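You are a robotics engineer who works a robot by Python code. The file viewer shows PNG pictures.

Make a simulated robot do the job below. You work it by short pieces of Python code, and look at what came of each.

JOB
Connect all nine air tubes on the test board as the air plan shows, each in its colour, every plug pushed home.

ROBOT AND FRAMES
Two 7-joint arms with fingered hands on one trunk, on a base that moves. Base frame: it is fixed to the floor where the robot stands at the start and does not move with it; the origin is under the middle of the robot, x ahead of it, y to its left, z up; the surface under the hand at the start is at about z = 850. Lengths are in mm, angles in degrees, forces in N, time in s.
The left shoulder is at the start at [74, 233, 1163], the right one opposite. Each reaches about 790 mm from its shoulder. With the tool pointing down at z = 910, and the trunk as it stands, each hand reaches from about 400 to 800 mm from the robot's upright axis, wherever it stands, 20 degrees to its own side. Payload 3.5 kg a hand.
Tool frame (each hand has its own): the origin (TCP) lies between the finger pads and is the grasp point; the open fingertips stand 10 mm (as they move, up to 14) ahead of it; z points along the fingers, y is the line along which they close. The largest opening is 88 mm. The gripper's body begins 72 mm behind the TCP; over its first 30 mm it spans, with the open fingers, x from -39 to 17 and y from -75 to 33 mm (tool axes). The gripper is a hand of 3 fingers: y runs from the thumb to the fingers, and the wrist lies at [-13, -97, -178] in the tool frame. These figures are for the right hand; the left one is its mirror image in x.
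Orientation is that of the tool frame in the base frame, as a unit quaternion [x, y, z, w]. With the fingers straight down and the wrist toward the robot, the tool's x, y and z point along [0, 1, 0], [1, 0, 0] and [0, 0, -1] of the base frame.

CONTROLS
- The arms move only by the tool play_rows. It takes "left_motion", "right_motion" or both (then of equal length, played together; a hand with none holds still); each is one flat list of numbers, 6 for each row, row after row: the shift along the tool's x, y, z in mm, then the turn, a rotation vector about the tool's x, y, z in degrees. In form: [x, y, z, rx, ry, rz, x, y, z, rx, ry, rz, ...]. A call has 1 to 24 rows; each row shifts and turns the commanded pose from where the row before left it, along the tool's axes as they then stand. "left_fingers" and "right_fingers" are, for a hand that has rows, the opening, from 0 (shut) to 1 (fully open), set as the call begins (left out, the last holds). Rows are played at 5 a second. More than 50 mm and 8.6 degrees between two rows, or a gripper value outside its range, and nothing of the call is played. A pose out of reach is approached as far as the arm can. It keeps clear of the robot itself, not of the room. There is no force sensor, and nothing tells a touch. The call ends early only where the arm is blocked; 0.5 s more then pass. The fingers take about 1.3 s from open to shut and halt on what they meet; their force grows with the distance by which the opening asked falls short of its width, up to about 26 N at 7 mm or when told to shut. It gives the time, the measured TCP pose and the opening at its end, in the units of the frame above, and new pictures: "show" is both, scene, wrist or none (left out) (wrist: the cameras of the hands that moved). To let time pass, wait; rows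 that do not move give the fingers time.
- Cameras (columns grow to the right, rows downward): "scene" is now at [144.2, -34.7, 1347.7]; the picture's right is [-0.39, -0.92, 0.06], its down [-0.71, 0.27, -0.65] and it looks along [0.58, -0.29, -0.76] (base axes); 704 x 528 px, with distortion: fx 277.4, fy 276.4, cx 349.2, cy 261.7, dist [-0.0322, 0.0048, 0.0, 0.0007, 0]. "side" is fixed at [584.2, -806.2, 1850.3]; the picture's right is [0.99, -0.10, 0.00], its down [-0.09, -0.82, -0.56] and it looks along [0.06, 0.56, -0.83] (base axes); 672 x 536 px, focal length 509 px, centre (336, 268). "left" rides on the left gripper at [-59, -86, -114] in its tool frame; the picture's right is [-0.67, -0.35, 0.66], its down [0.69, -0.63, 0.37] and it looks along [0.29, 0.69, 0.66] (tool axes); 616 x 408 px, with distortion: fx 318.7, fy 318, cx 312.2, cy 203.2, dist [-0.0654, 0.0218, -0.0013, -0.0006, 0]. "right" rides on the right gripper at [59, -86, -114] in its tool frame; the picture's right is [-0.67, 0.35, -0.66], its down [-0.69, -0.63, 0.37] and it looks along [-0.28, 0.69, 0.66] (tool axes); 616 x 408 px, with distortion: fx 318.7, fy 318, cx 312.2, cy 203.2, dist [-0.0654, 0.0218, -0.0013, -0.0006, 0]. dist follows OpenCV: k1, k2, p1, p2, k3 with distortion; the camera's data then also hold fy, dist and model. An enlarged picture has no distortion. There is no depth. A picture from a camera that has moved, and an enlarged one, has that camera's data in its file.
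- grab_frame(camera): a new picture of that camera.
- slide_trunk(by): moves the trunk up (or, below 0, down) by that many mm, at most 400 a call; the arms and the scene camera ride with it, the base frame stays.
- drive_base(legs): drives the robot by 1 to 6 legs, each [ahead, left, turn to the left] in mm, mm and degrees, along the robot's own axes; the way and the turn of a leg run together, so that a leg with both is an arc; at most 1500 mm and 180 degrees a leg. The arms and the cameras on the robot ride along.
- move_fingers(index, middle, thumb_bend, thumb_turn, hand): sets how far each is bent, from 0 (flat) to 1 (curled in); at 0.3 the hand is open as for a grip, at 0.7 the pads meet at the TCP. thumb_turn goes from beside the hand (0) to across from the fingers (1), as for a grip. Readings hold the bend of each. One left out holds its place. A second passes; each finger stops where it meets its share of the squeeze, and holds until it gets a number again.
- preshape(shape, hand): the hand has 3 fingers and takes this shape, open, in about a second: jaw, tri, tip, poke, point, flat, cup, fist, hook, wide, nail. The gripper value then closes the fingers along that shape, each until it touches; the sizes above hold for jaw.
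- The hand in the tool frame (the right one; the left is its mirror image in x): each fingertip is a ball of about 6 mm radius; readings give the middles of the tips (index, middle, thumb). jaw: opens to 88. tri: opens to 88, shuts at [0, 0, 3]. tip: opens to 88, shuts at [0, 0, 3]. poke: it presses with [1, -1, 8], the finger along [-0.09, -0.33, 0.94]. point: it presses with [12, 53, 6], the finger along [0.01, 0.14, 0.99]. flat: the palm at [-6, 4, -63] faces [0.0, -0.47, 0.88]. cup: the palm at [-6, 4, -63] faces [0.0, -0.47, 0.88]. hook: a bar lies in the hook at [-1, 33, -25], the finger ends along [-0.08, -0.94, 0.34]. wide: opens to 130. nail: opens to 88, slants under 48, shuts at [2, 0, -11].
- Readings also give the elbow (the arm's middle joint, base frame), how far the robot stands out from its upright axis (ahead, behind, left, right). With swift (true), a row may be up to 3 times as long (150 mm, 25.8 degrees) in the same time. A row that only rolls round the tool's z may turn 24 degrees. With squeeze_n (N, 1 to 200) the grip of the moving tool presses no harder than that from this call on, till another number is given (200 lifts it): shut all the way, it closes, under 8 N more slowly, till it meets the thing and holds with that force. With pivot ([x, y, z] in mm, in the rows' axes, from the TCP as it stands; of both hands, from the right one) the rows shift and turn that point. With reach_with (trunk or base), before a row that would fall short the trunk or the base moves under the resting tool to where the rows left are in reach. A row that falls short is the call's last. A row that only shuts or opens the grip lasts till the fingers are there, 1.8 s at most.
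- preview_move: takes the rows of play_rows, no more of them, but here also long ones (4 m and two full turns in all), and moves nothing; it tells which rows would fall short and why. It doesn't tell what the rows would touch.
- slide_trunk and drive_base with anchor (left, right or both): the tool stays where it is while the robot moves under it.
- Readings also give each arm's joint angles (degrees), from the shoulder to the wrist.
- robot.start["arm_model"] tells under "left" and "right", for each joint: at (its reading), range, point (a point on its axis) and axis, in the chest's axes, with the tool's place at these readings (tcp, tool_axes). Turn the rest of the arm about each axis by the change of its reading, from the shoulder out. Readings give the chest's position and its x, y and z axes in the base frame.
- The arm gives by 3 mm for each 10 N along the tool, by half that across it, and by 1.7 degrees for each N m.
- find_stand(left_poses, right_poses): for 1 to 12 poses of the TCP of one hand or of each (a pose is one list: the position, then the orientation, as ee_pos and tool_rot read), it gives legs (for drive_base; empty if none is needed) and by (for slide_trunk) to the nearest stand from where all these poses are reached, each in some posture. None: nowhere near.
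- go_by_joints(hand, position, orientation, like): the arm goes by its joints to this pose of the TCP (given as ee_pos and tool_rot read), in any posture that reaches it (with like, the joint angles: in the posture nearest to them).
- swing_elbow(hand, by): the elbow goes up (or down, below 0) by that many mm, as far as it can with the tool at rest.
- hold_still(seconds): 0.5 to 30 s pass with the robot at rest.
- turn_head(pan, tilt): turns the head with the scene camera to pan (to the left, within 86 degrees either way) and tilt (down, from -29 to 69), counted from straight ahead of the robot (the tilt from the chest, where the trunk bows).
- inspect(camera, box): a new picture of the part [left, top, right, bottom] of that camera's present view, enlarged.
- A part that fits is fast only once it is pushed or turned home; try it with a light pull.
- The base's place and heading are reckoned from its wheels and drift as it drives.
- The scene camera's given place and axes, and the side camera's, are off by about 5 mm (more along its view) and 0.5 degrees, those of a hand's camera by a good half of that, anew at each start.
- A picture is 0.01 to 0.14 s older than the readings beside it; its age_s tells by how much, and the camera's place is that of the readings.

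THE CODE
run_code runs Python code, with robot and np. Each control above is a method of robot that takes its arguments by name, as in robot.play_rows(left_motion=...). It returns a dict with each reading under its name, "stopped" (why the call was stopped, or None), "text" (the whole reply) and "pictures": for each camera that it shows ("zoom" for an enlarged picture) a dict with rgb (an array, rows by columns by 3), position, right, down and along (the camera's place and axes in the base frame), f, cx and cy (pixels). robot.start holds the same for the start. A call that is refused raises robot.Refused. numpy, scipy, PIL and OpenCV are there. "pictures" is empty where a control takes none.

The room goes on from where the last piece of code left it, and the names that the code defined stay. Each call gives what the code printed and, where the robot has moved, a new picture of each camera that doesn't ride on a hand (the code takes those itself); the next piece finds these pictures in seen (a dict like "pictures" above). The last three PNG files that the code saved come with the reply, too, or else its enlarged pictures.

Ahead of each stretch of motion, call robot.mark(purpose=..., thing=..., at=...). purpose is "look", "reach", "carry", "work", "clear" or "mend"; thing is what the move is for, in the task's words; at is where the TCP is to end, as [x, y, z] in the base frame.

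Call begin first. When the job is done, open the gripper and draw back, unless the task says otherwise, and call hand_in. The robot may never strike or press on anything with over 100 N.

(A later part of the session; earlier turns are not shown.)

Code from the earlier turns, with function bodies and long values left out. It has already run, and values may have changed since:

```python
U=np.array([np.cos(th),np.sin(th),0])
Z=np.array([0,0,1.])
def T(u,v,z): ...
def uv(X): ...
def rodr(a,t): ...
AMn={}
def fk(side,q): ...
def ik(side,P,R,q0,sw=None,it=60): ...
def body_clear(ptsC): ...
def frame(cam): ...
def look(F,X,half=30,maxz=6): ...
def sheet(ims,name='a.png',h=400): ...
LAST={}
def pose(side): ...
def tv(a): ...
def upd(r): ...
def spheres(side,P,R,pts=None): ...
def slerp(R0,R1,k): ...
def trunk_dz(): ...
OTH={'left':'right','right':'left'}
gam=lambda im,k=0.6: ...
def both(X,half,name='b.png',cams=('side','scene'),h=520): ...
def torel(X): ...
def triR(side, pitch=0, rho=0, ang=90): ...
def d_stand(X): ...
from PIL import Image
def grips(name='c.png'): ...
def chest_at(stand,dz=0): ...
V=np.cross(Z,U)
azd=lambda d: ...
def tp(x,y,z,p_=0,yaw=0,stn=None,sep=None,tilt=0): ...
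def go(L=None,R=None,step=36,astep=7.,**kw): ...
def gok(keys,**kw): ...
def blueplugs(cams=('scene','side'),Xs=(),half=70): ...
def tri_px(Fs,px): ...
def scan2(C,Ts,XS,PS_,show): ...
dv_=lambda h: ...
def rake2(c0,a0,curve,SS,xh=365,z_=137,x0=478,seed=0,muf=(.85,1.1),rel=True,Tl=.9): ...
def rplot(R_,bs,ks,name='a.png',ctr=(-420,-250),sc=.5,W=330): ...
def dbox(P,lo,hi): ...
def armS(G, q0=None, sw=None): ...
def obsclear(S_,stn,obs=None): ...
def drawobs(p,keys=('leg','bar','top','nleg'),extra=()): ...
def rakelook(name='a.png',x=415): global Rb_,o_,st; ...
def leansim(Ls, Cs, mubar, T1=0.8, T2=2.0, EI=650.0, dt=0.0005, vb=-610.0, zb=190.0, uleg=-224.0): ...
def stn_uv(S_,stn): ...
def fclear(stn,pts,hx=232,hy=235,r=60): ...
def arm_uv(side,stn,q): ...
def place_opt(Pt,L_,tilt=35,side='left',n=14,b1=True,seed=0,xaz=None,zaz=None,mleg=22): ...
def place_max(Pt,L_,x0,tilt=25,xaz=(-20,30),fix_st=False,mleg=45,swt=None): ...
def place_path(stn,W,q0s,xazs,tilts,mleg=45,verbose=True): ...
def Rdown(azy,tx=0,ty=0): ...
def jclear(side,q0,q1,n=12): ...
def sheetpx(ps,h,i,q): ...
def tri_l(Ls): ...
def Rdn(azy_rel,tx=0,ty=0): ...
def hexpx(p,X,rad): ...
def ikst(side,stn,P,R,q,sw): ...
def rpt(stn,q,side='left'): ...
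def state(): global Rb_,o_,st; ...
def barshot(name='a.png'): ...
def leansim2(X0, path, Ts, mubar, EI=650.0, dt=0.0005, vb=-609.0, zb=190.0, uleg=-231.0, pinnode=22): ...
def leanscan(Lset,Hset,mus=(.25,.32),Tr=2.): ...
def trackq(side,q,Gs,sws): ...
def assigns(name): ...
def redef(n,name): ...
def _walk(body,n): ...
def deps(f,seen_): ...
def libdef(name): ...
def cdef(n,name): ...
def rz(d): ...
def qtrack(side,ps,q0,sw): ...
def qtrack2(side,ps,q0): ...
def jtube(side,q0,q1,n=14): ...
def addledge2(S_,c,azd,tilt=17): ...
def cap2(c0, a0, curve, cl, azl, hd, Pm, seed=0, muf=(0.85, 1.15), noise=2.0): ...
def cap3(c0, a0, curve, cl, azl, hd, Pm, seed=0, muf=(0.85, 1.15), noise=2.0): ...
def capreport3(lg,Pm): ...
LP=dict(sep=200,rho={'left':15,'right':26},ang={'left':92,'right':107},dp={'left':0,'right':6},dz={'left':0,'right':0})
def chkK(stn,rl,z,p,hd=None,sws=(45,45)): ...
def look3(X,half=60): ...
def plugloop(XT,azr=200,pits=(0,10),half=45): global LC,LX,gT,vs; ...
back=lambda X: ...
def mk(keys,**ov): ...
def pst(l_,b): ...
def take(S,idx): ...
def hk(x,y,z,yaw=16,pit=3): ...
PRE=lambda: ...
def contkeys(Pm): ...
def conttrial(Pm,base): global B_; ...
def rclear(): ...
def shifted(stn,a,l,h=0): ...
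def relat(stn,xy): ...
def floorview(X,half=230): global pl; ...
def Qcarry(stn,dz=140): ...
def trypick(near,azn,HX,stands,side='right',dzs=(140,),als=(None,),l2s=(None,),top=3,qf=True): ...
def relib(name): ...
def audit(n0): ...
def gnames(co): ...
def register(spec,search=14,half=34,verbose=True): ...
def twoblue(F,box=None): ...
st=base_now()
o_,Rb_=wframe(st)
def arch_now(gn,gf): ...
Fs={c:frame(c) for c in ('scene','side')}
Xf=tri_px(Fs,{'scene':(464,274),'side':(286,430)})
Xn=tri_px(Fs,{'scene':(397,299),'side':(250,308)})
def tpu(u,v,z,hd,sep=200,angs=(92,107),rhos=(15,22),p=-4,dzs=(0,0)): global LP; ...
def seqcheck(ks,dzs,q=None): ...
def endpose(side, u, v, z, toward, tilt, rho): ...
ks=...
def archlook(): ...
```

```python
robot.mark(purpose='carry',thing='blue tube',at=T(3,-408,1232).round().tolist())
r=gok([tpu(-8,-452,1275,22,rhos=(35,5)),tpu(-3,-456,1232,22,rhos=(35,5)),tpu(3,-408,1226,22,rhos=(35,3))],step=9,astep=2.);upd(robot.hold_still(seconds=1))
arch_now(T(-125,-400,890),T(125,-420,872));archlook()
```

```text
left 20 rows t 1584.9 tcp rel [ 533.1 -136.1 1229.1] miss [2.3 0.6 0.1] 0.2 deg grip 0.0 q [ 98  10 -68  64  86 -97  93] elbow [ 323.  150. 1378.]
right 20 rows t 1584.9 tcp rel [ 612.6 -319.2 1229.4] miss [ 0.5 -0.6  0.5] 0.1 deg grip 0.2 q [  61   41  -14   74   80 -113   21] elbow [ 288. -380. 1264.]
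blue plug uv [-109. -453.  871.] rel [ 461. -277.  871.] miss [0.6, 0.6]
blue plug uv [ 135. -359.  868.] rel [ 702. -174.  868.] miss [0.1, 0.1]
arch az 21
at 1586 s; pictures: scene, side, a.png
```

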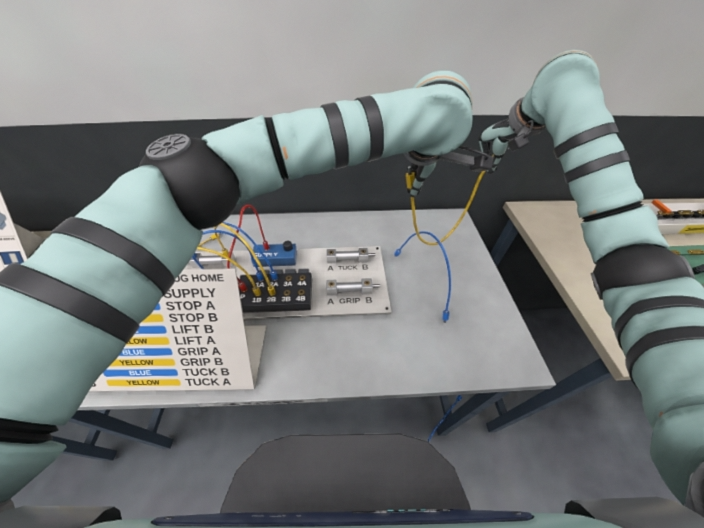

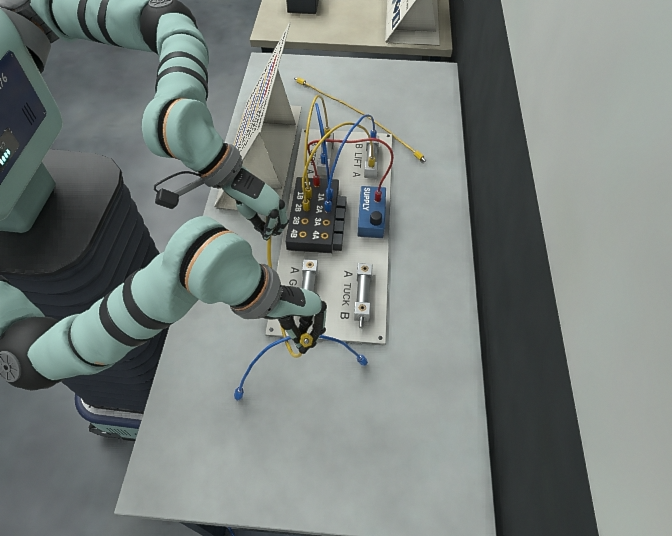

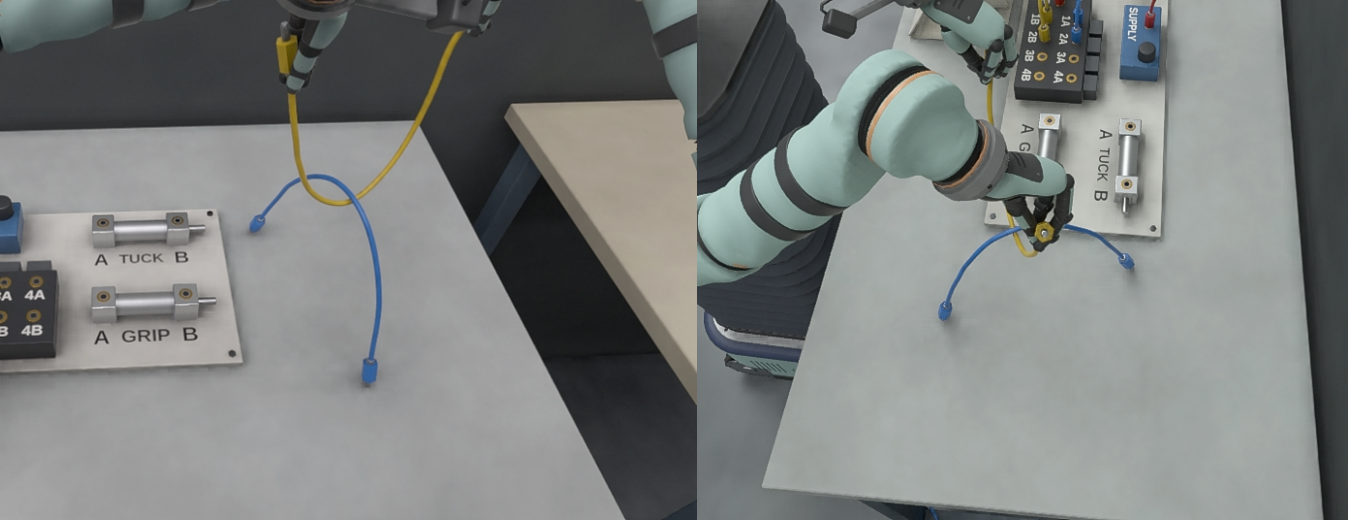

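```python
r=gok([tpu(0,-410,1262,22,rhos=(35,3)),tpu(-8,-428,1264,2,rhos=(30,14))],step=7,astep=1.5);upd(robot.hold_still(seconds=2))
for i in range(2):
    upd(robot.hold_still(seconds=.6));arch_now(T(-130,-435,905),T(115,-420,890))
archlook()
```

```text
left 20 rows t 1590.6 tcp rel [ 554.4 -148.9 1266.2] miss [ 0.2 -0.2 -0.8] 0.2 deg grip 0.0 q [ 99   9 -61  56  86 -88  67] elbow [ 322.  150. 1383.]
right 20 rows t 1590.6 tcp rel [ 568.  -347.2 1268.3] miss [-0.3  0.1  1.4] 0.2 deg grip 0.2 q [  62   48  -14   82   92 -129   41] elbow [ 273. -411. 1285.]
blue plug uv [-132. -468.  915.] rel [ 438. -293.  915.] miss [0.8, 0.8]
blue plug uv [  93. -393.  876.] rel [ 661. -210.  876.] miss [0.4, 0.4]
arch az 19
blue plug uv [-132. -468.  915.] rel [ 438. -293.  915.] miss [0.8, 0.8]
blue plug uv [  93. -393.  876.] rel [ 661. -210.  876.] miss [0.4, 0.4]
arch az 19
at 1594 s; pictures: scene, side, a.png
```

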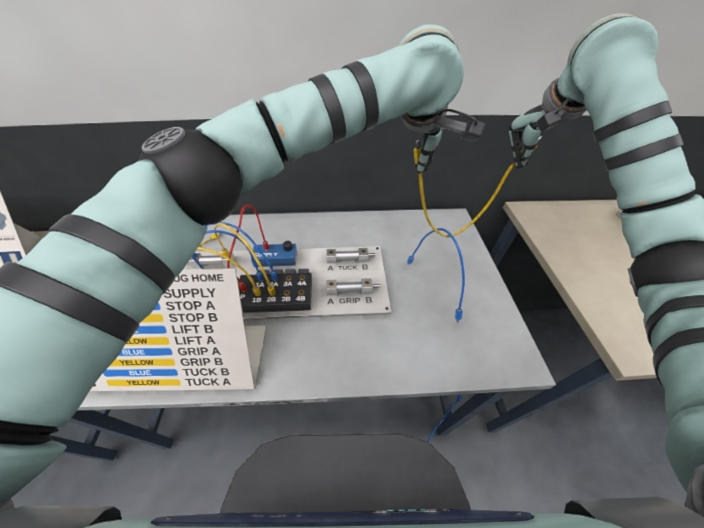

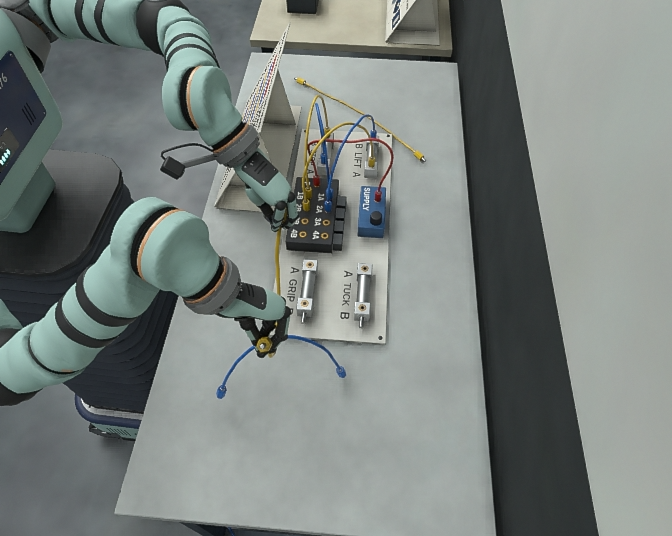

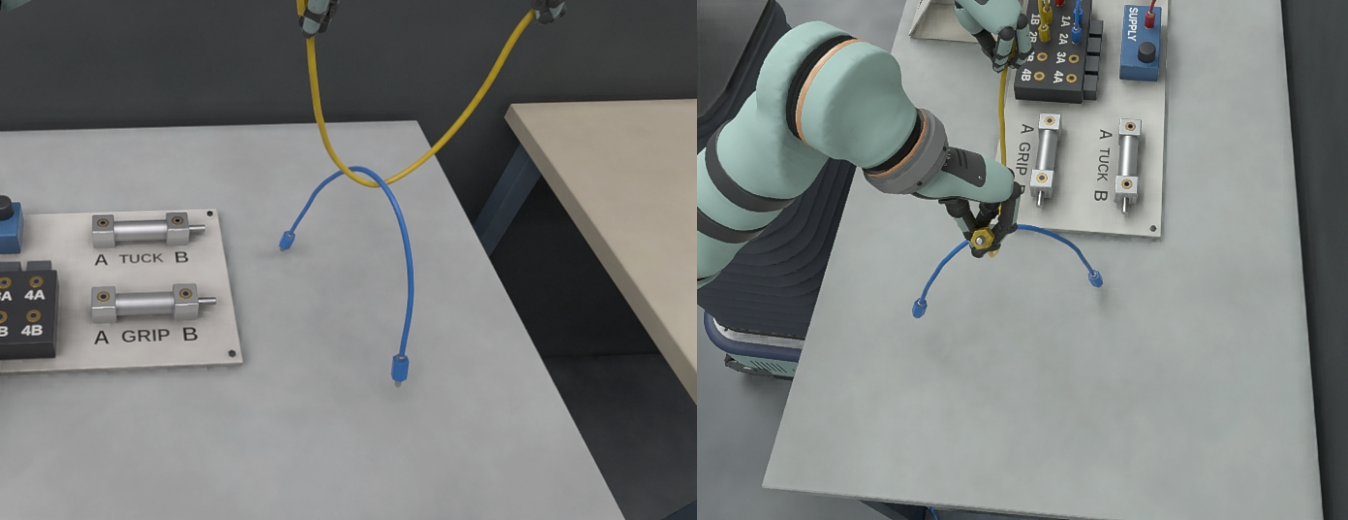

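```python
r=gok([tpu(-6,-440,1272,10,rhos=(32,10)),tpu(0,-460,1270,20,rhos=(35,5)),tpu(4,-462,1247,20,rhos=(35,5))],step=7,astep=2.);upd(robot.hold_still(seconds=.8))
rr=arch_now(T(-120,-498,895),T(108,-425,870));vf=uv(rr[1])[1]
r=gok([tpu(6,float(np.clip(vf+10,-430,-395)),1246,22,rhos=(35,3))],step=6,astep=2.);upd(robot.hold_still(seconds=1.))
arch_now(T(-120,-415,895),T(112,vf,870));archlook()
```

```text
left 14 rows t 1598.0 tcp rel [ 535.7 -189.3 1250.7] miss [-1.2  0.2  0.7] 0.6 deg grip 0.0 q [107  -1 -72  45  90 -89  82] elbow [ 292.   88. 1400.]
right 14 rows t 1598.0 tcp rel [ 611.1 -371.9 1249.5] miss [-0.4  2.  -0.4] 0.3 deg grip 0.2 q [  62   44  -10   68   81 -114   14] elbow [ 282. -399. 1280.]
blue plug uv [-115. -506.  892.] rel [ 457. -330.  892.] miss [0.9, 0.9]
blue plug uv [ 112. -424.  869.] rel [ 681. -240.  869.] miss [0.5, 0.5]
arch az 20
left 11 rows t 1601.2 tcp rel [ 533.7 -142.8 1249.4] miss [-0.3 -0.   0.4] 0.2 deg grip 0.0 q [104  10 -74  61  92 -92  92] elbow [ 317.  142. 1409.]
right 11 rows t 1601.2 tcp rel [ 616.  -325.8 1248.2] miss [ 0.6 -1.5 -0.7] 0.2 deg grip 0.2 q [  63   41  -12   72   80 -114   20] elbow [ 290. -378. 1277.]
blue plug uv [-116. -431.  891.] rel [ 453. -255.  891.] miss [1.0, 1.0]
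blue plug uv [ 125. -410.  868.] rel [ 694. -226.  868.] miss [0.3, 0.3]
arch az 5
at 1602 s; pictures: scene, side, a.png
```

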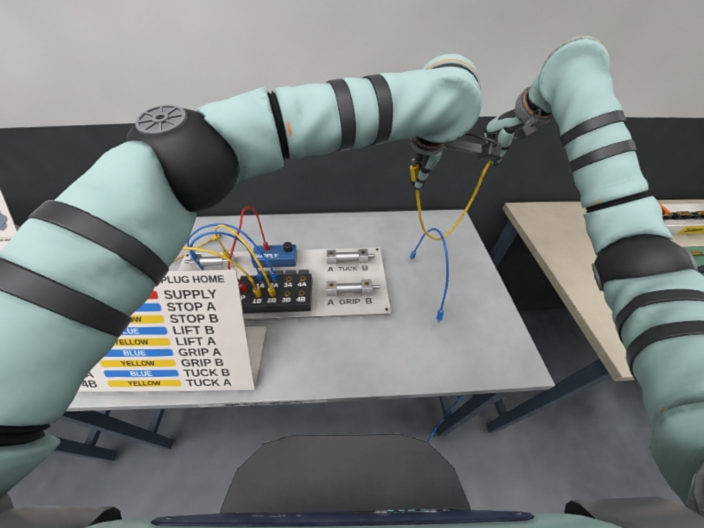

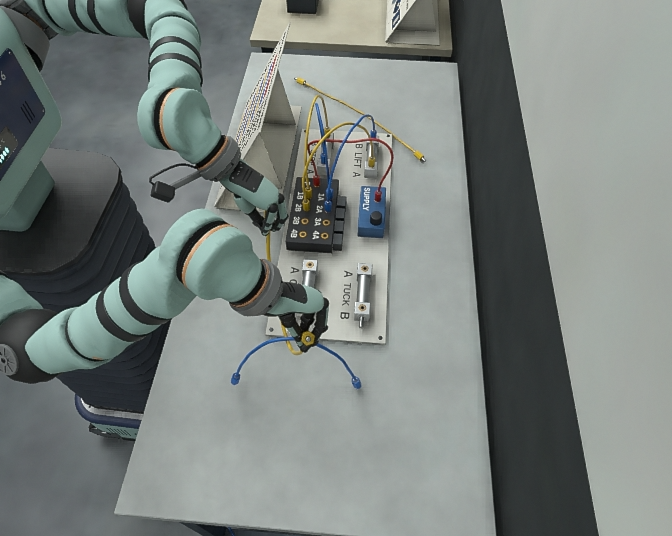

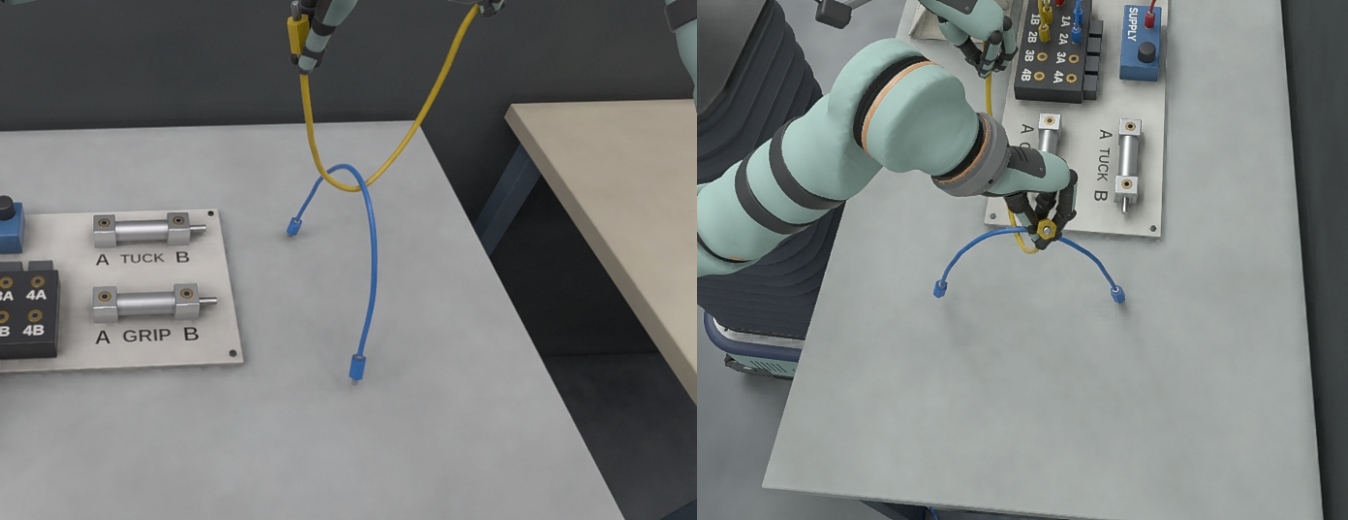

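```python
robot.mark(purpose='carry',thing='blue tube',at=T(10,-422,1030).round().tolist())
r=upd(robot.slide_trunk(by=-45));print(r.get('stopped'),trunk_dz(),uv(pose('left')[0]).round())
r=gok([tpu(8,-418,1150,23,rhos=(35,2)),tpu(12,-422,1026,26,rhos=(35,0))],step=16,astep=2.);upd(robot.hold_still(seconds=.6))
rr=arch_now(T(-215,-440,857),T(260,-400,857));archlook();print(LAST['left_fingertips'],LAST['right_fingertips'])
```

```text
None 132.0 [ -32. -321. 1205.]
left 15 rows t 1607.3 tcp rel [ 536.2 -154.1 1026.8] miss [ 2.1 -0.7 -2.2] 0.1 deg grip 0.0 q [ 83  -1 -72  56  64 -88  96] elbow [ 313.  123. 1229.]
right 15 rows t 1607.3 tcp rel [ 628.4 -329.8 1026.9] miss [ 0.6 -0.7 -2. ] 0.2 deg grip 0.2 q [ 50  42 -26  70  69 -81   8] elbow [ 259. -400. 1164.]
blue plug uv [-170. -443.  801.] rel [ 399. -269.  801.] miss [33.0, 33.0]
blue plug uv [ 216. -420.  783.] rel [ 785. -232.  783.] miss [63.7, 63.7]
arch az 4
[[-7.9, -0.1, 2.5], [6.0, 6.4, 7.3], [-1.1, -6.1, 4.2]] [[8.2, -0.6, 1.5], [-5.4, -0.1, 4.6], [0.8, 1.3, 2.2]]
at 1608 s; pictures: scene, side, a.png
```

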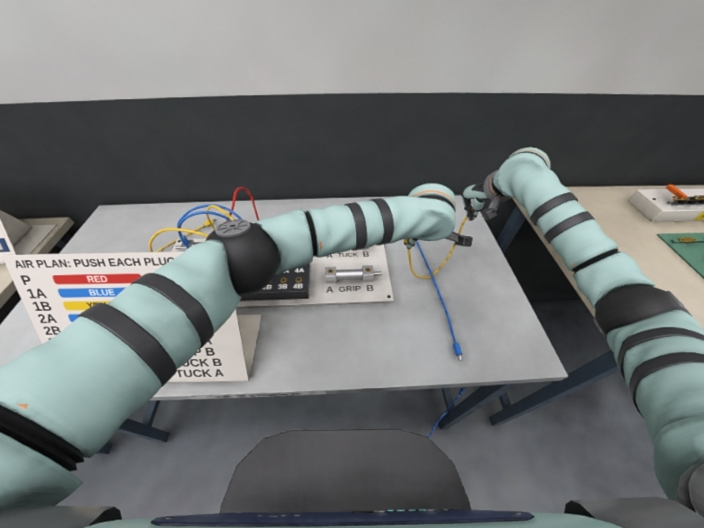

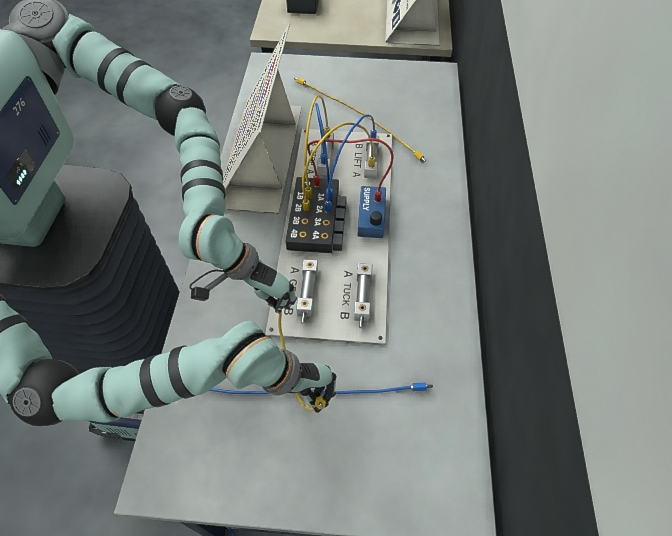

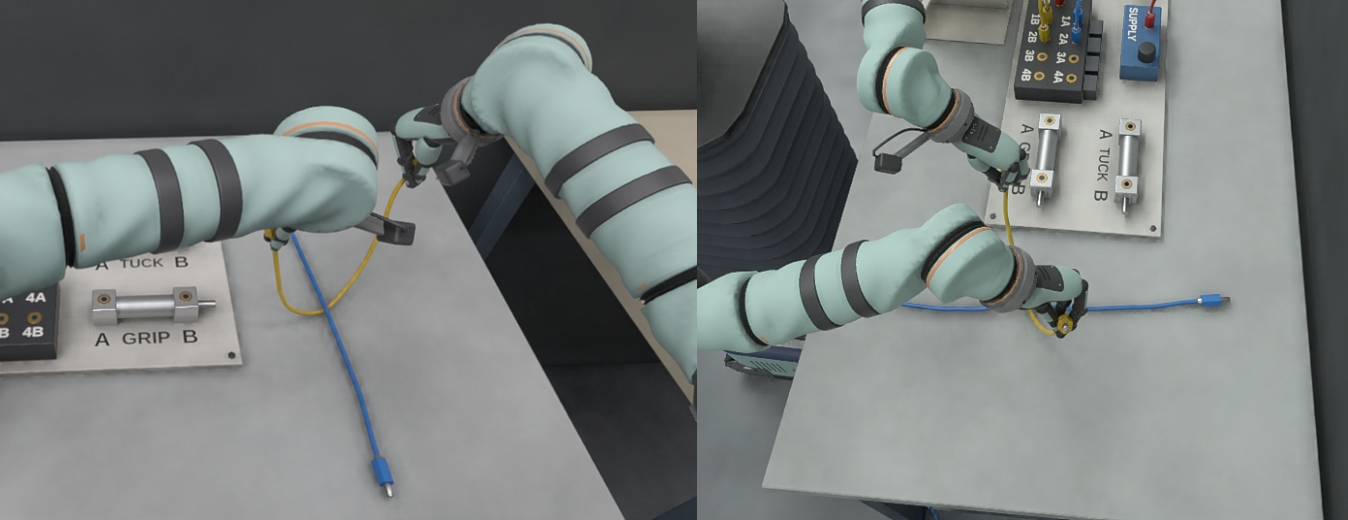

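```python
ks=[dict(left=endpose('left',-92,-318,968,-52,22,38),right=endpose('right',72,-512,1012,124,22,-15)),dict(left=endpose('left',-135,-303,912,-44,40,40),right=endpose('right',84,-512,1002,130,25,-25)),dict(left=endpose('left',-155,-295,878,-41,50,40),right=endpose('right',88,-513,998,131,26,-28))]
q_=seqcheck(ks,[132]*3);robot.mark(purpose='carry',thing='yellow tube',at=ks[-1]['left'][0].round().tolist())
r=gok(ks,step=14,astep=4)
both(T(-60,-380,870),200,cams=('scene','side'),h=520);grips('c.png')
```

```text
l [-93, -317, 971] q[66, 6, -81, 79, 36, -88, 132] lim 20 err 0 stand 100 table 114 body 145 | r [72, -511, 1015] q[51, 37, -26, 57, 64, -72, 7] lim 55 err 0 stand 306 table 167 body 237 |
 l [-136, -302, 914] q[52, 5, -91, 82, 8, -93, 157] lim 15 err 0 stand 97 table 51 body 100 | r [84, -511, 1005] q[53, 35, -26, 50, 62, -68, 8] lim 48 err 0 stand 303 table 157 body 233 |
 l [-157, -294, 880] q[45, 2, -96, 74, -7, -95, 172] lim 0 err 0 stand 101 table 13 body 68 | r [88, -512, 1001] q[54, 34, -26, 48, 62, -66, 9] lim 46 err 0 stand 301 table 153 body 231 |
left 18 rows t 1612.9 tcp rel [ 406.9 -118.5  882.2] miss [-1.   0.8  2.2] 0.6 deg grip 0.0 q [ 41   5 -91  80 -12 -95 166] elbow [ 216.  213. 1044.]
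right 18 rows t 1612.9 tcp rel [ 659.7 -330.6 1001.1] miss [-0.3 -0.9  0.1] 0.4 deg grip 0.2 q [ 53  37 -25  57  62 -71  14] elbow [ 274. -371. 1162.]
left 0.0 [0.71, 0.66, 0.7, 1.0] [[-7.9, -0.1, 2.5], [6.0, 6.4, 7.3], [-1.6, -5.1, 3.9]]
right 0.2 [0.71, 0.71, 0.7, 1.0] [[8.2, -0.6, 1.5], [-5.4, -0.1, 4.6], [0.8, 1.3, 2.2]]
at 1613 s; pictures: scene, side, b.png, c.png
```

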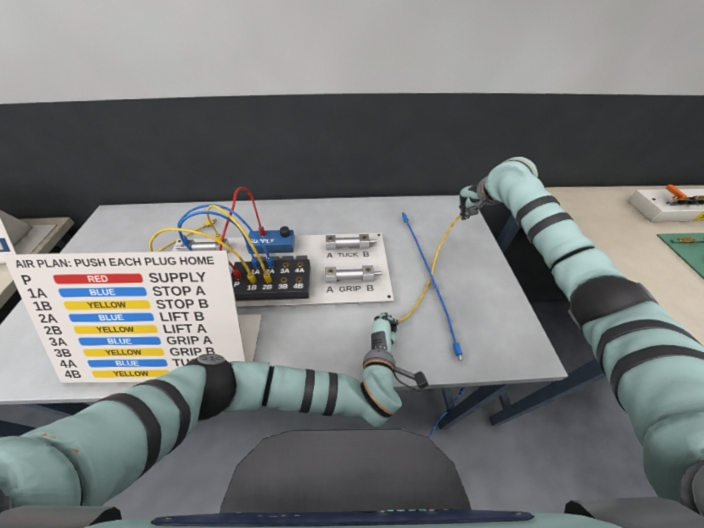

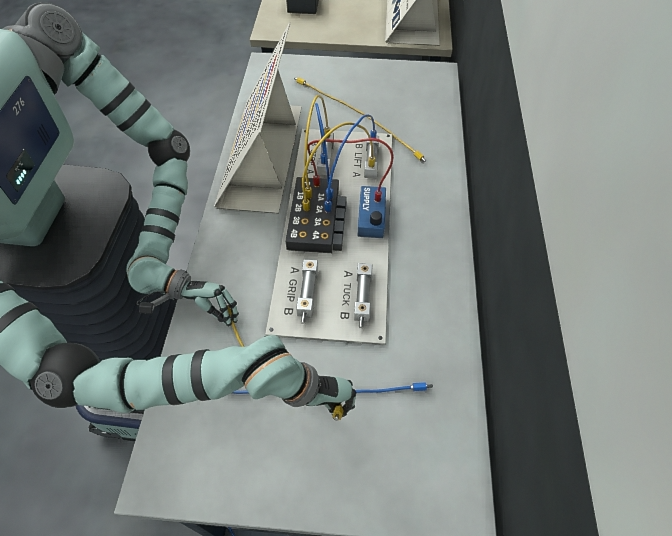

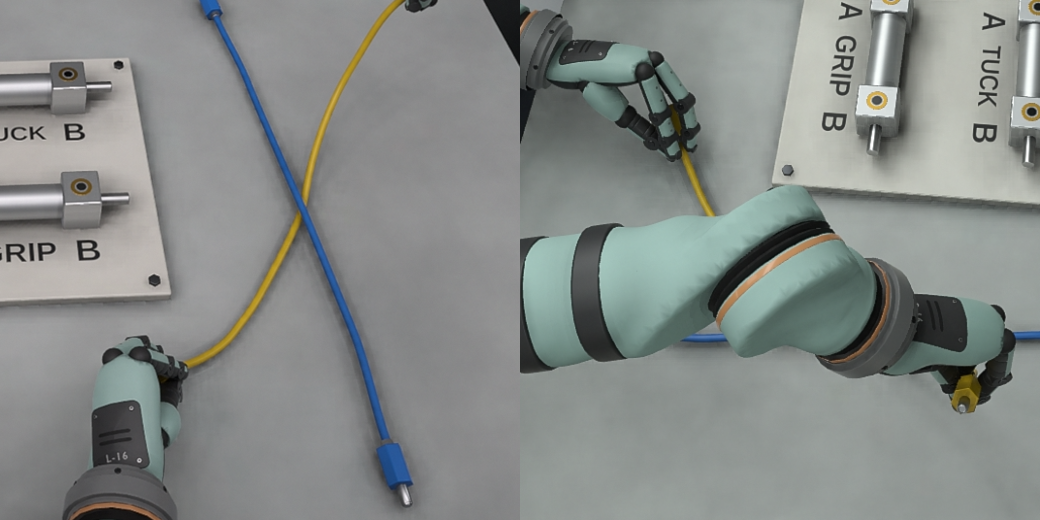

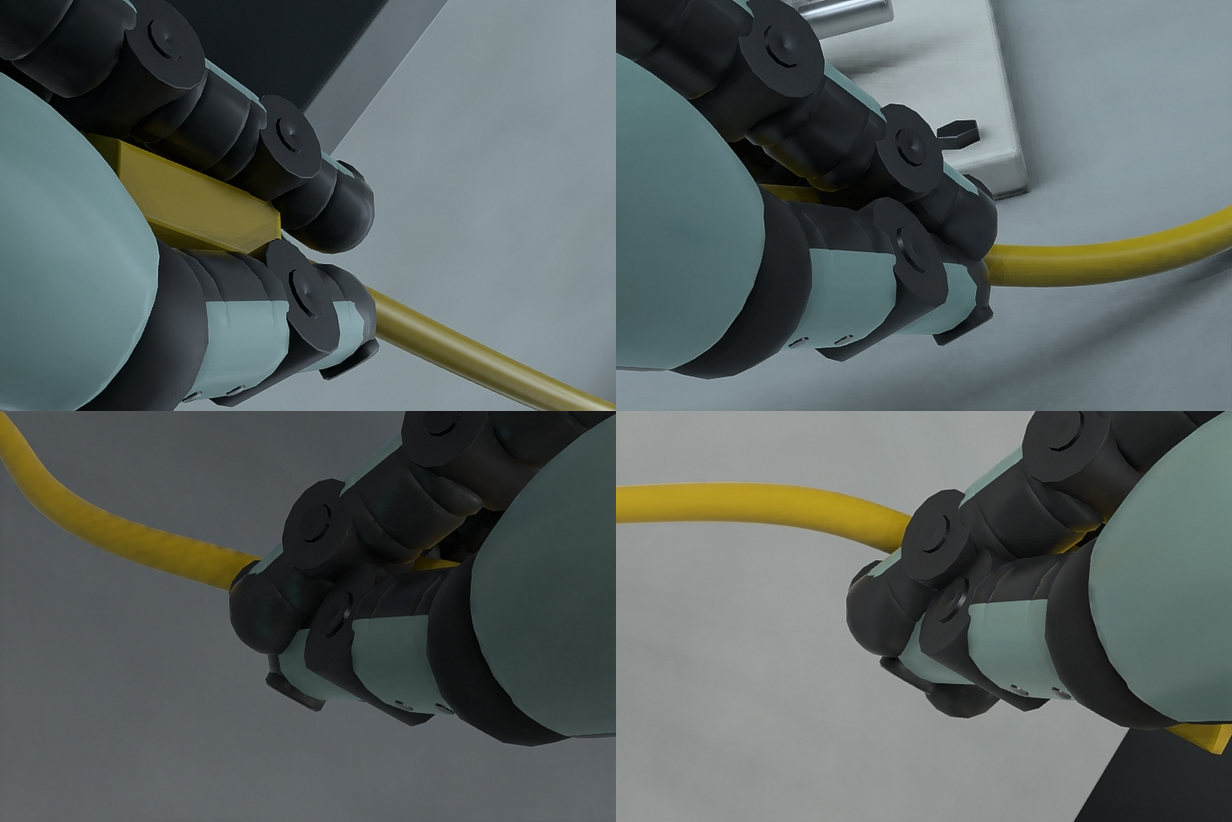

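```python
robot.mark(purpose='clear',thing='yellow tube',at=pose('left')[0].round().tolist())
r=upd(robot.play_rows(left_motion=[0.]*6*4,left_fingers=.5));upd(robot.hold_still(seconds=.5));print(LAST['left_fingertips'],tv(pose('left')[1][:,1]).round(2))
both(T(-160,-295,870),80,cams=('left','scene','side'),h=420)
```

```text
[[-6.9, 28.5, 3.2], [7.3, 29.0, 3.5], [-0.7, -29.2, 2.4]] [0.81 0.27 0.52]
at 1615 s; pictures: scene, side, b.png
```

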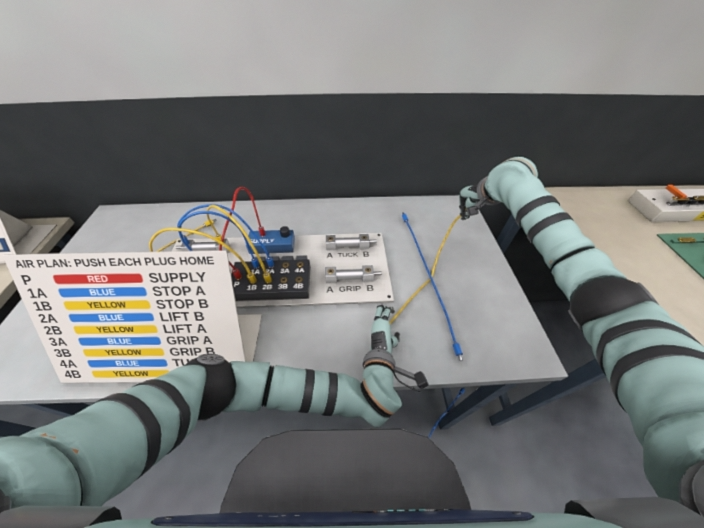

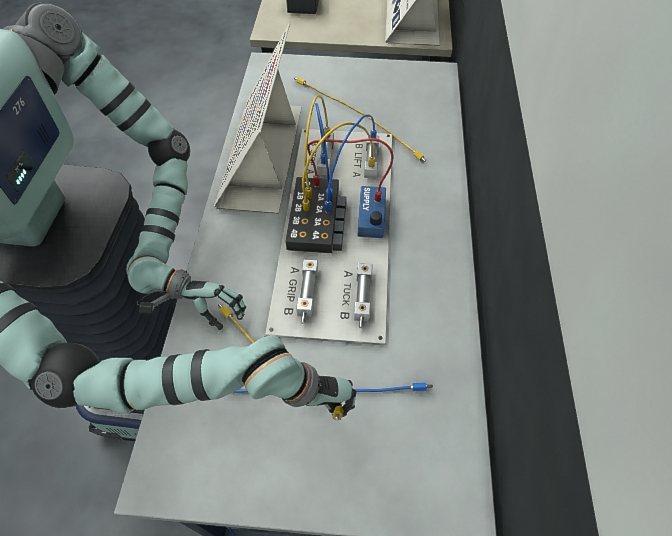

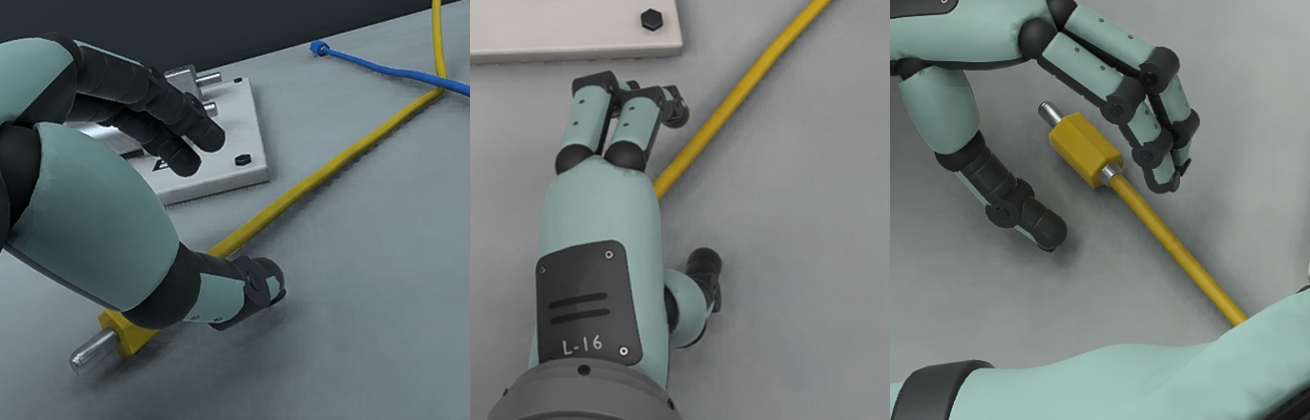

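```python
P,R=pose('left');Lw=[(P+Z*50+U*0,R),endpose('left',-150,-280,1050,-55,25,35),endpose('left',-110,-260,1190,-70,8,25)]
robot.mark(purpose='clear',thing='yellow tube',at=Lw[-1][0].round().tolist());r=go(Lw,None,step=30)
Ld=(pose('left')[0]-Z*100,pose('left')[1])
for u,v,tl,rr in ((135,-560,40,-60),(120,-565,35,-60),(105,-570,35,-60),(120,-565,25,-70)):
    print(u,v,tl,rr);seqcheck([dict(left=Ld,right=pose('right')),dict(left=Ld,right=endpose('right',u,v,892,130,tl,rr))],[30,30])
```

```text
left 14 rows t 1618.8 tcp rel [ 450.5  -83.5 1191.2] miss [-2.8  0.5 -1.8] 0.5 deg grip 44.2 q [  74    9  -43  102   85 -146  129] elbow [ 325.  190. 1206.]
135 -560 40 -60
 l [-113, -259, 1091] q[79, 10, -43, 105, 93, -155, 138] lim 9 err 0 stand 19 table 198 body 147 | r [88, -514, 1001] q[60, 45, -20, 71, 72, -91, 25] lim 50 err 0 stand 249 table 153 body 236 |
 l [-113, -259, 1091] q[79, 10, -43, 105, 93, -155, 138] lim 9 err 0 stand 19 table 198 body 147 | r [135, -560, 895] q[84, 26, -31, 2, 59, -56, 22] lim 0 err 6 stand 215 table 49 body 217 |
120 -565 35 -60
 l [-113, -259, 1091] q[79, 10, -43, 105, 93, -155, 138] lim 9 err 0 stand 19 table 198 body 147 | r [88, -514, 1001] q[60, 45, -20, 71, 72, -91, 25] lim 50 err 0 stand 249 table 153 body 236 |
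 l [-113, -259, 1091] q[79, 10, -43, 105, 93, -155, 138] lim 9 err 0 stand 19 table 198 body 147 | r [120, -565, 895] q[64, 36, -24, 40, 51, -74, 45] lim 38 err 0 stand 212 table 48 body 241 |
105 -570 35 -60
 l [-113, -259, 1091] q[79, 10, -43, 105, 93, -155, 138] lim 9 err 0 stand 19 table 198 body 147 | r [88, -514, 1001] q[60, 45, -20, 71, 72, -91, 25] lim 50 err 0 stand 249 table 153 body 236 |
 l [-113, -259, 1091] q[79, 10, -43, 105, 93, -155, 138] lim 9 err 0 stand 19 table 198 body 147 | r [105, -570, 895] q[60, 38, -23, 49, 52, -78, 48] lim 47 err 0 stand 207 table 48 body 245 |
120 -565 25 -70
 l [-113, -259, 1091] q[79, 10, -43, 105, 93, -155, 138] lim 9 err 0 stand 19 table 198 body 147 | r [88, -514, 1001] q[60, 45, -20, 71, 72, -91, 25] lim 50 err 0 stand 249 table 153 body 236 |
 l [-113, -259, 1091] q[79, 10, -43, 105, 93, -155, 138] lim 9 err 0 stand 19 table 198 body 147 | r [120, -564, 895] q[59, 35, -26, 52, 35, -78, 65] lim 50 err 0 stand 214 table 42 body 236 |
at 1619 s; pictures: scene, side
```

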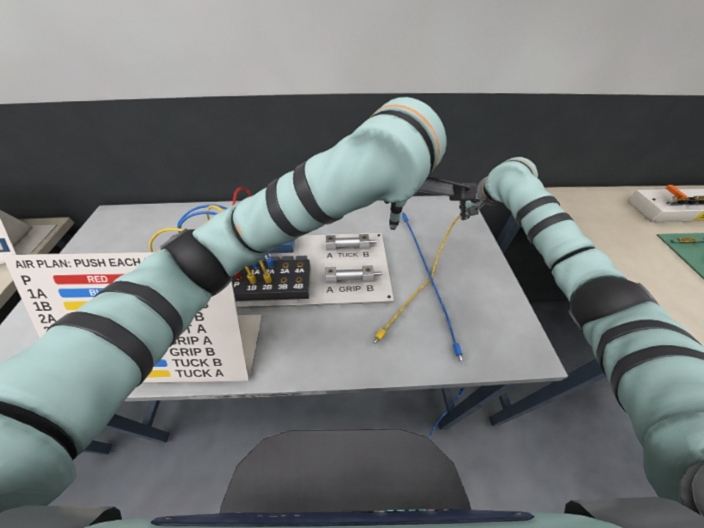

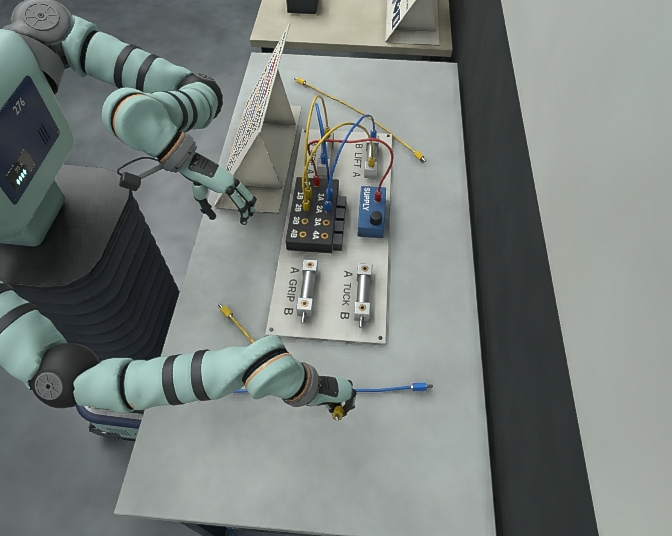

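```python
for dzz in (85,60):
  Ld=(pose('left')[0]-Z*(132-dzz),pose('left')[1])
  for u,v,z,tl,rr in ((135,-548,900,25,-70),(128,-545,900,20,-75),(135,-548,895,30,-75)):
    print(dzz,u,v,tl,rr,end=':');q0={s_:np.array(LAST[s_+'_joint angles'],float) for s_ in OTH}
    import io,contextlib;f=io.StringIO()
    with contextlib.redirect_stdout(f): seqcheck([dict(left=Ld,right=pose('right')),dict(left=Ld,right=endpose('right',u,v,z,138,tl,rr))],[dzz,dzz])
    print(f.getvalue().split('\n')[1])
print(tv(endpose('right',135,-548,900,138,25,-70)[1].T).round(2) if False else np.array([tv(c) for c in endpose('right',135,-548,900,138,25,-70)[1].T]).round(2))
```

```text
85 135 -548 25 -70: l [-113, -259, 1144] q[74, 8, -42, 102, 84, -147, 128] lim 17 err 0 stand 64 table 250 body 162 | r [135, -547, 903] q[69, 23, -33, 11, 32, -43, 43] lim 9 err 0 stand 234 table 50 body 210 |
85 128 -545 20 -75: l [-113, -259, 1144] q[74, 8, -42, 102, 84, -147, 128] lim 17 err 0 stand 64 table 250 body 162 | r [128, -544, 903] q[58, 26, -30, 35, 19, -56, 63] lim 33 err 0 stand 238 table 47 body 211 |
85 135 -548 30 -75: l [-113, -259, 1144] q[74, 8, -42, 102, 84, -147, 128] lim 17 err 0 stand 64 table 250 body 162 | r [135, -548, 898] q[68, 30, -60, 25, 54, -54, 61] lim 11 err 14 stand 230 table 48 body 213 |
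60 135 -548 25 -70: l [-113, -259, 1119] q[76, 8, -43, 103, 87, -151, 132] lim 13 err 0 stand 43 table 224 body 156 | r [135, -547, 903] q[61, 30, -28, 38, 33, -62, 52] lim 36 err 0 stand 234 table 50 body 225 |
60 128 -545 20 -75: l [-113, -259, 1119] q[76, 8, -43, 103, 87, -151, 132] lim 13 err 0 stand 43 table 224 body 156 | r [128, -544, 903] q[56, 30, -28, 47, 23, -66, 64] lim 45 err 0 stand 238 table 47 body 221 |
60 135 -548 30 -75: l [-113, -259, 1119] q[76, 8, -43, 103, 87, -151, 132] lim 13 err 0 stand 43 table 224 body 156 | r [135, -548, 898] q[68, 27, -29, 24, 36, -60, 52] lim 22 err 0 stand 230 table 48 body 221 |
[[ 0.37  0.92 -0.14]
 [ 0.93 -0.36  0.13]
 [ 0.07 -0.18 -0.98]]
at 1619 s; pictures: none, as the robot has not moved
```

```python
upd(robot.swing_elbow(hand='left',by=60));r=upd(robot.slide_trunk(by=65-trunk_dz(),anchor='right'));print(r.get('stopped'),trunk_dz(),uv(pose('right')[0]).round(),uv(LAST['left_elbow']).round())
Rw_=[endpose('right',112,-532,950,135,25,-50),endpose('right',135,-548,897,138,25,-70)];robot.mark(purpose='carry',thing='yellow tube',at=Rw_[-1][0].round().tolist())
r=go(None,Rw_,step=14,astep=4)
if r:
    robot.mark(purpose='clear',thing='yellow tube',at=Rw_[-1][0].round().tolist());r=upd(robot.play_rows(right_motion=[0.]*6*4,right_fingers=.5));upd(robot.hold_still(seconds=.5));print(LAST['right_fingertips'])
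both(T(140,-555,880),90,cams=('right','scene','side'),h=420)
```

```text
None 65.0 [  87. -513. 1001.] [-204.   63. 1308.]
right 12 rows t 1624.5 tcp rel [ 707.8 -360.9  899.5] miss [-0.1  2.  -0.4] 0.4 deg grip 0.2 q [ 60  30 -27  40  32 -63  53] elbow [ 311. -329. 1094.]
[[6.5, 26.8, 4.0], [-6.5, 27.7, 4.1], [-0.2, -29.3, 3.0]]
at 1627 s; pictures: scene, side, b.png
```

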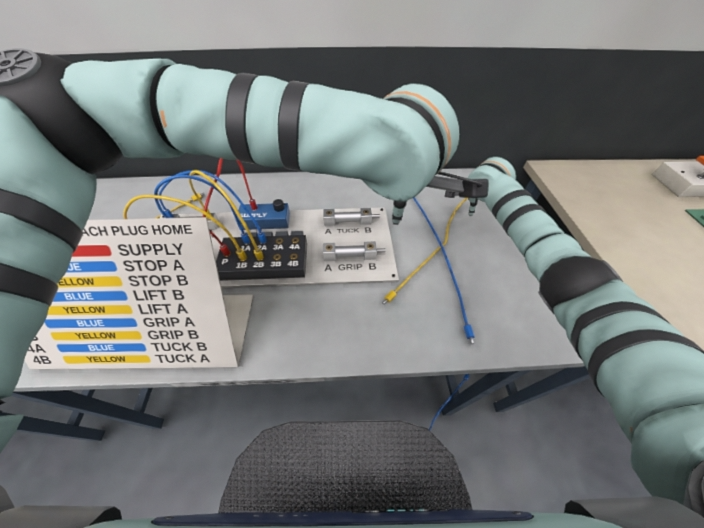

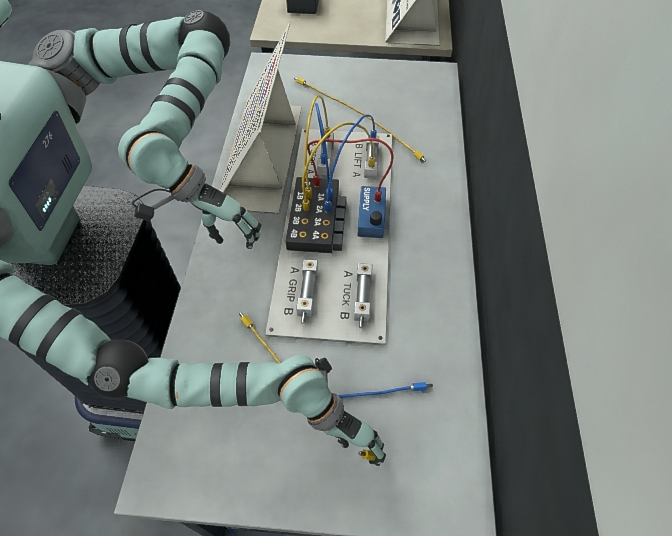

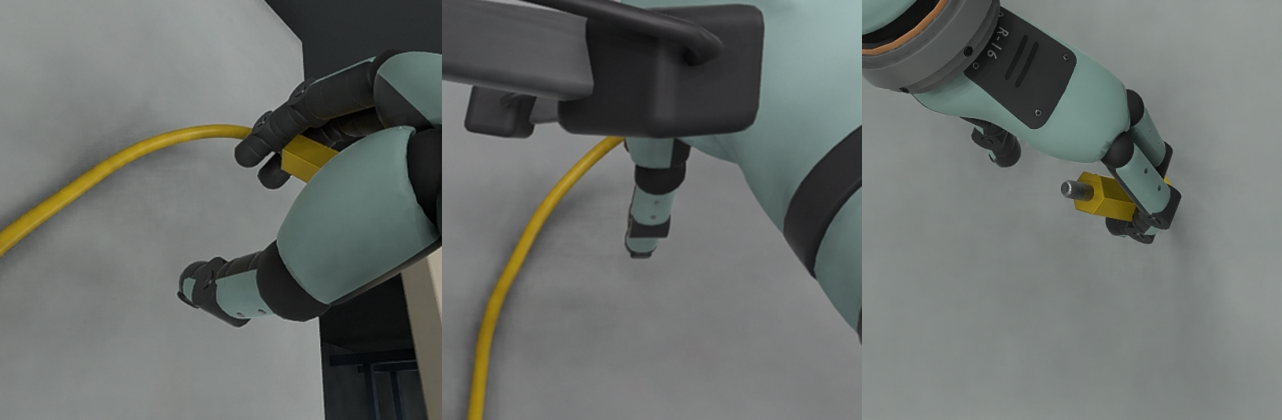

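```python
P,R=pose('right');r=go(None,[(P-Z*16+V*8-U*6,R)],step=8)
r=upd(robot.move_fingers(index=0.22,middle=0.55,hand='right'));upd(robot.hold_still(seconds=.6));print(LAST['right_fingertips'])
both(T(150,-550,870),130,cams=('right','side'),h=520)
```

```text
right 5 rows t 1629.0 tcp rel [ 701.9 -355.   883.5] miss [ 0.5 -1.5  0. ] 0.1 deg grip 45.6 q [ 58  29 -28  41  30 -62  55] elbow [ 306. -330. 1084.]
[[6.0, 33.3, 5.5], [-10.5, 28.6, 3.8], [-0.2, -29.3, 3.0]]
at 1631 s; pictures: scene, side, b.png
```

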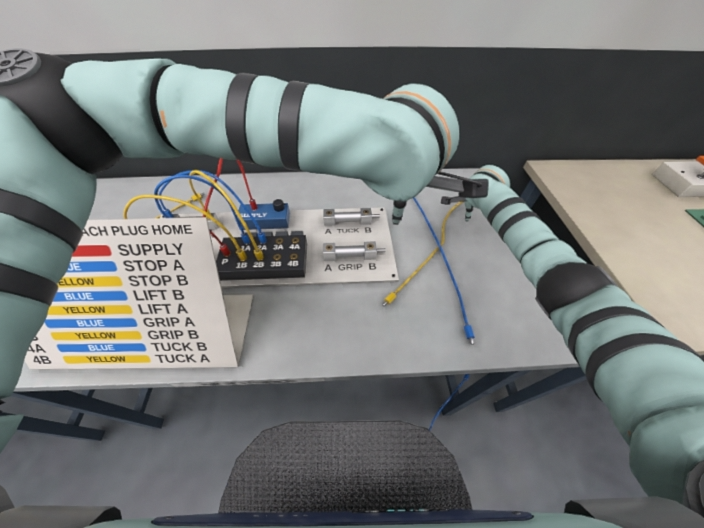

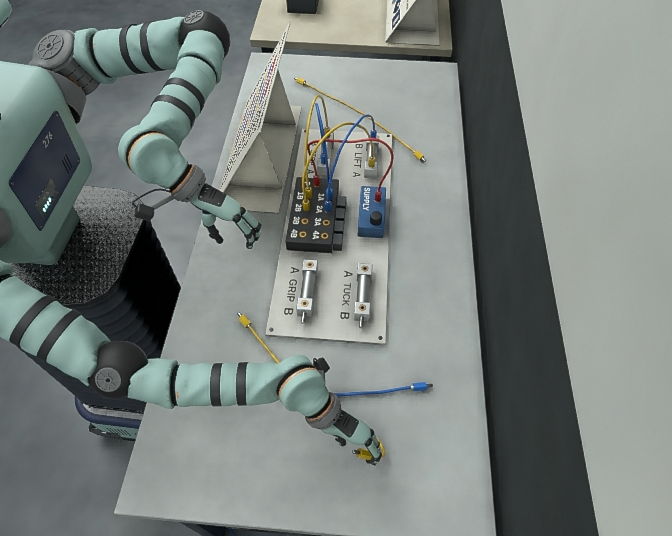

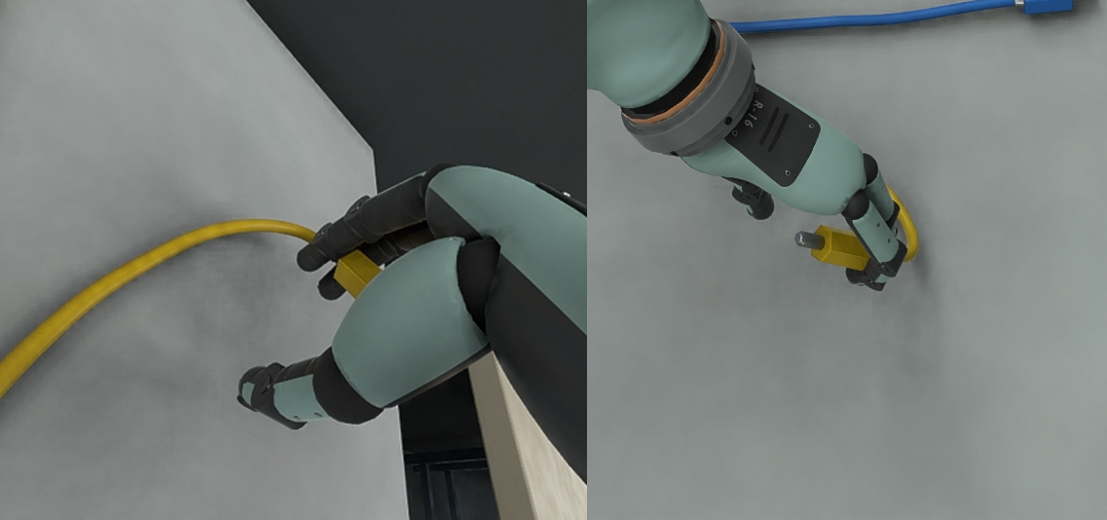

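```python
r=upd(robot.preshape(shape='flat',hand='right'));upd(robot.hold_still(seconds=.6));print(LAST['right_fingertips'])
both(T(170,-555,870),140,cams=('right','side'),h=520)
```

```text
[[9.9, 81.9, -21.7], [-9.1, 93.1, -20.5], [33.8, 47.7, -38.7]]
at 1632 s; pictures: scene, side, b.png
```

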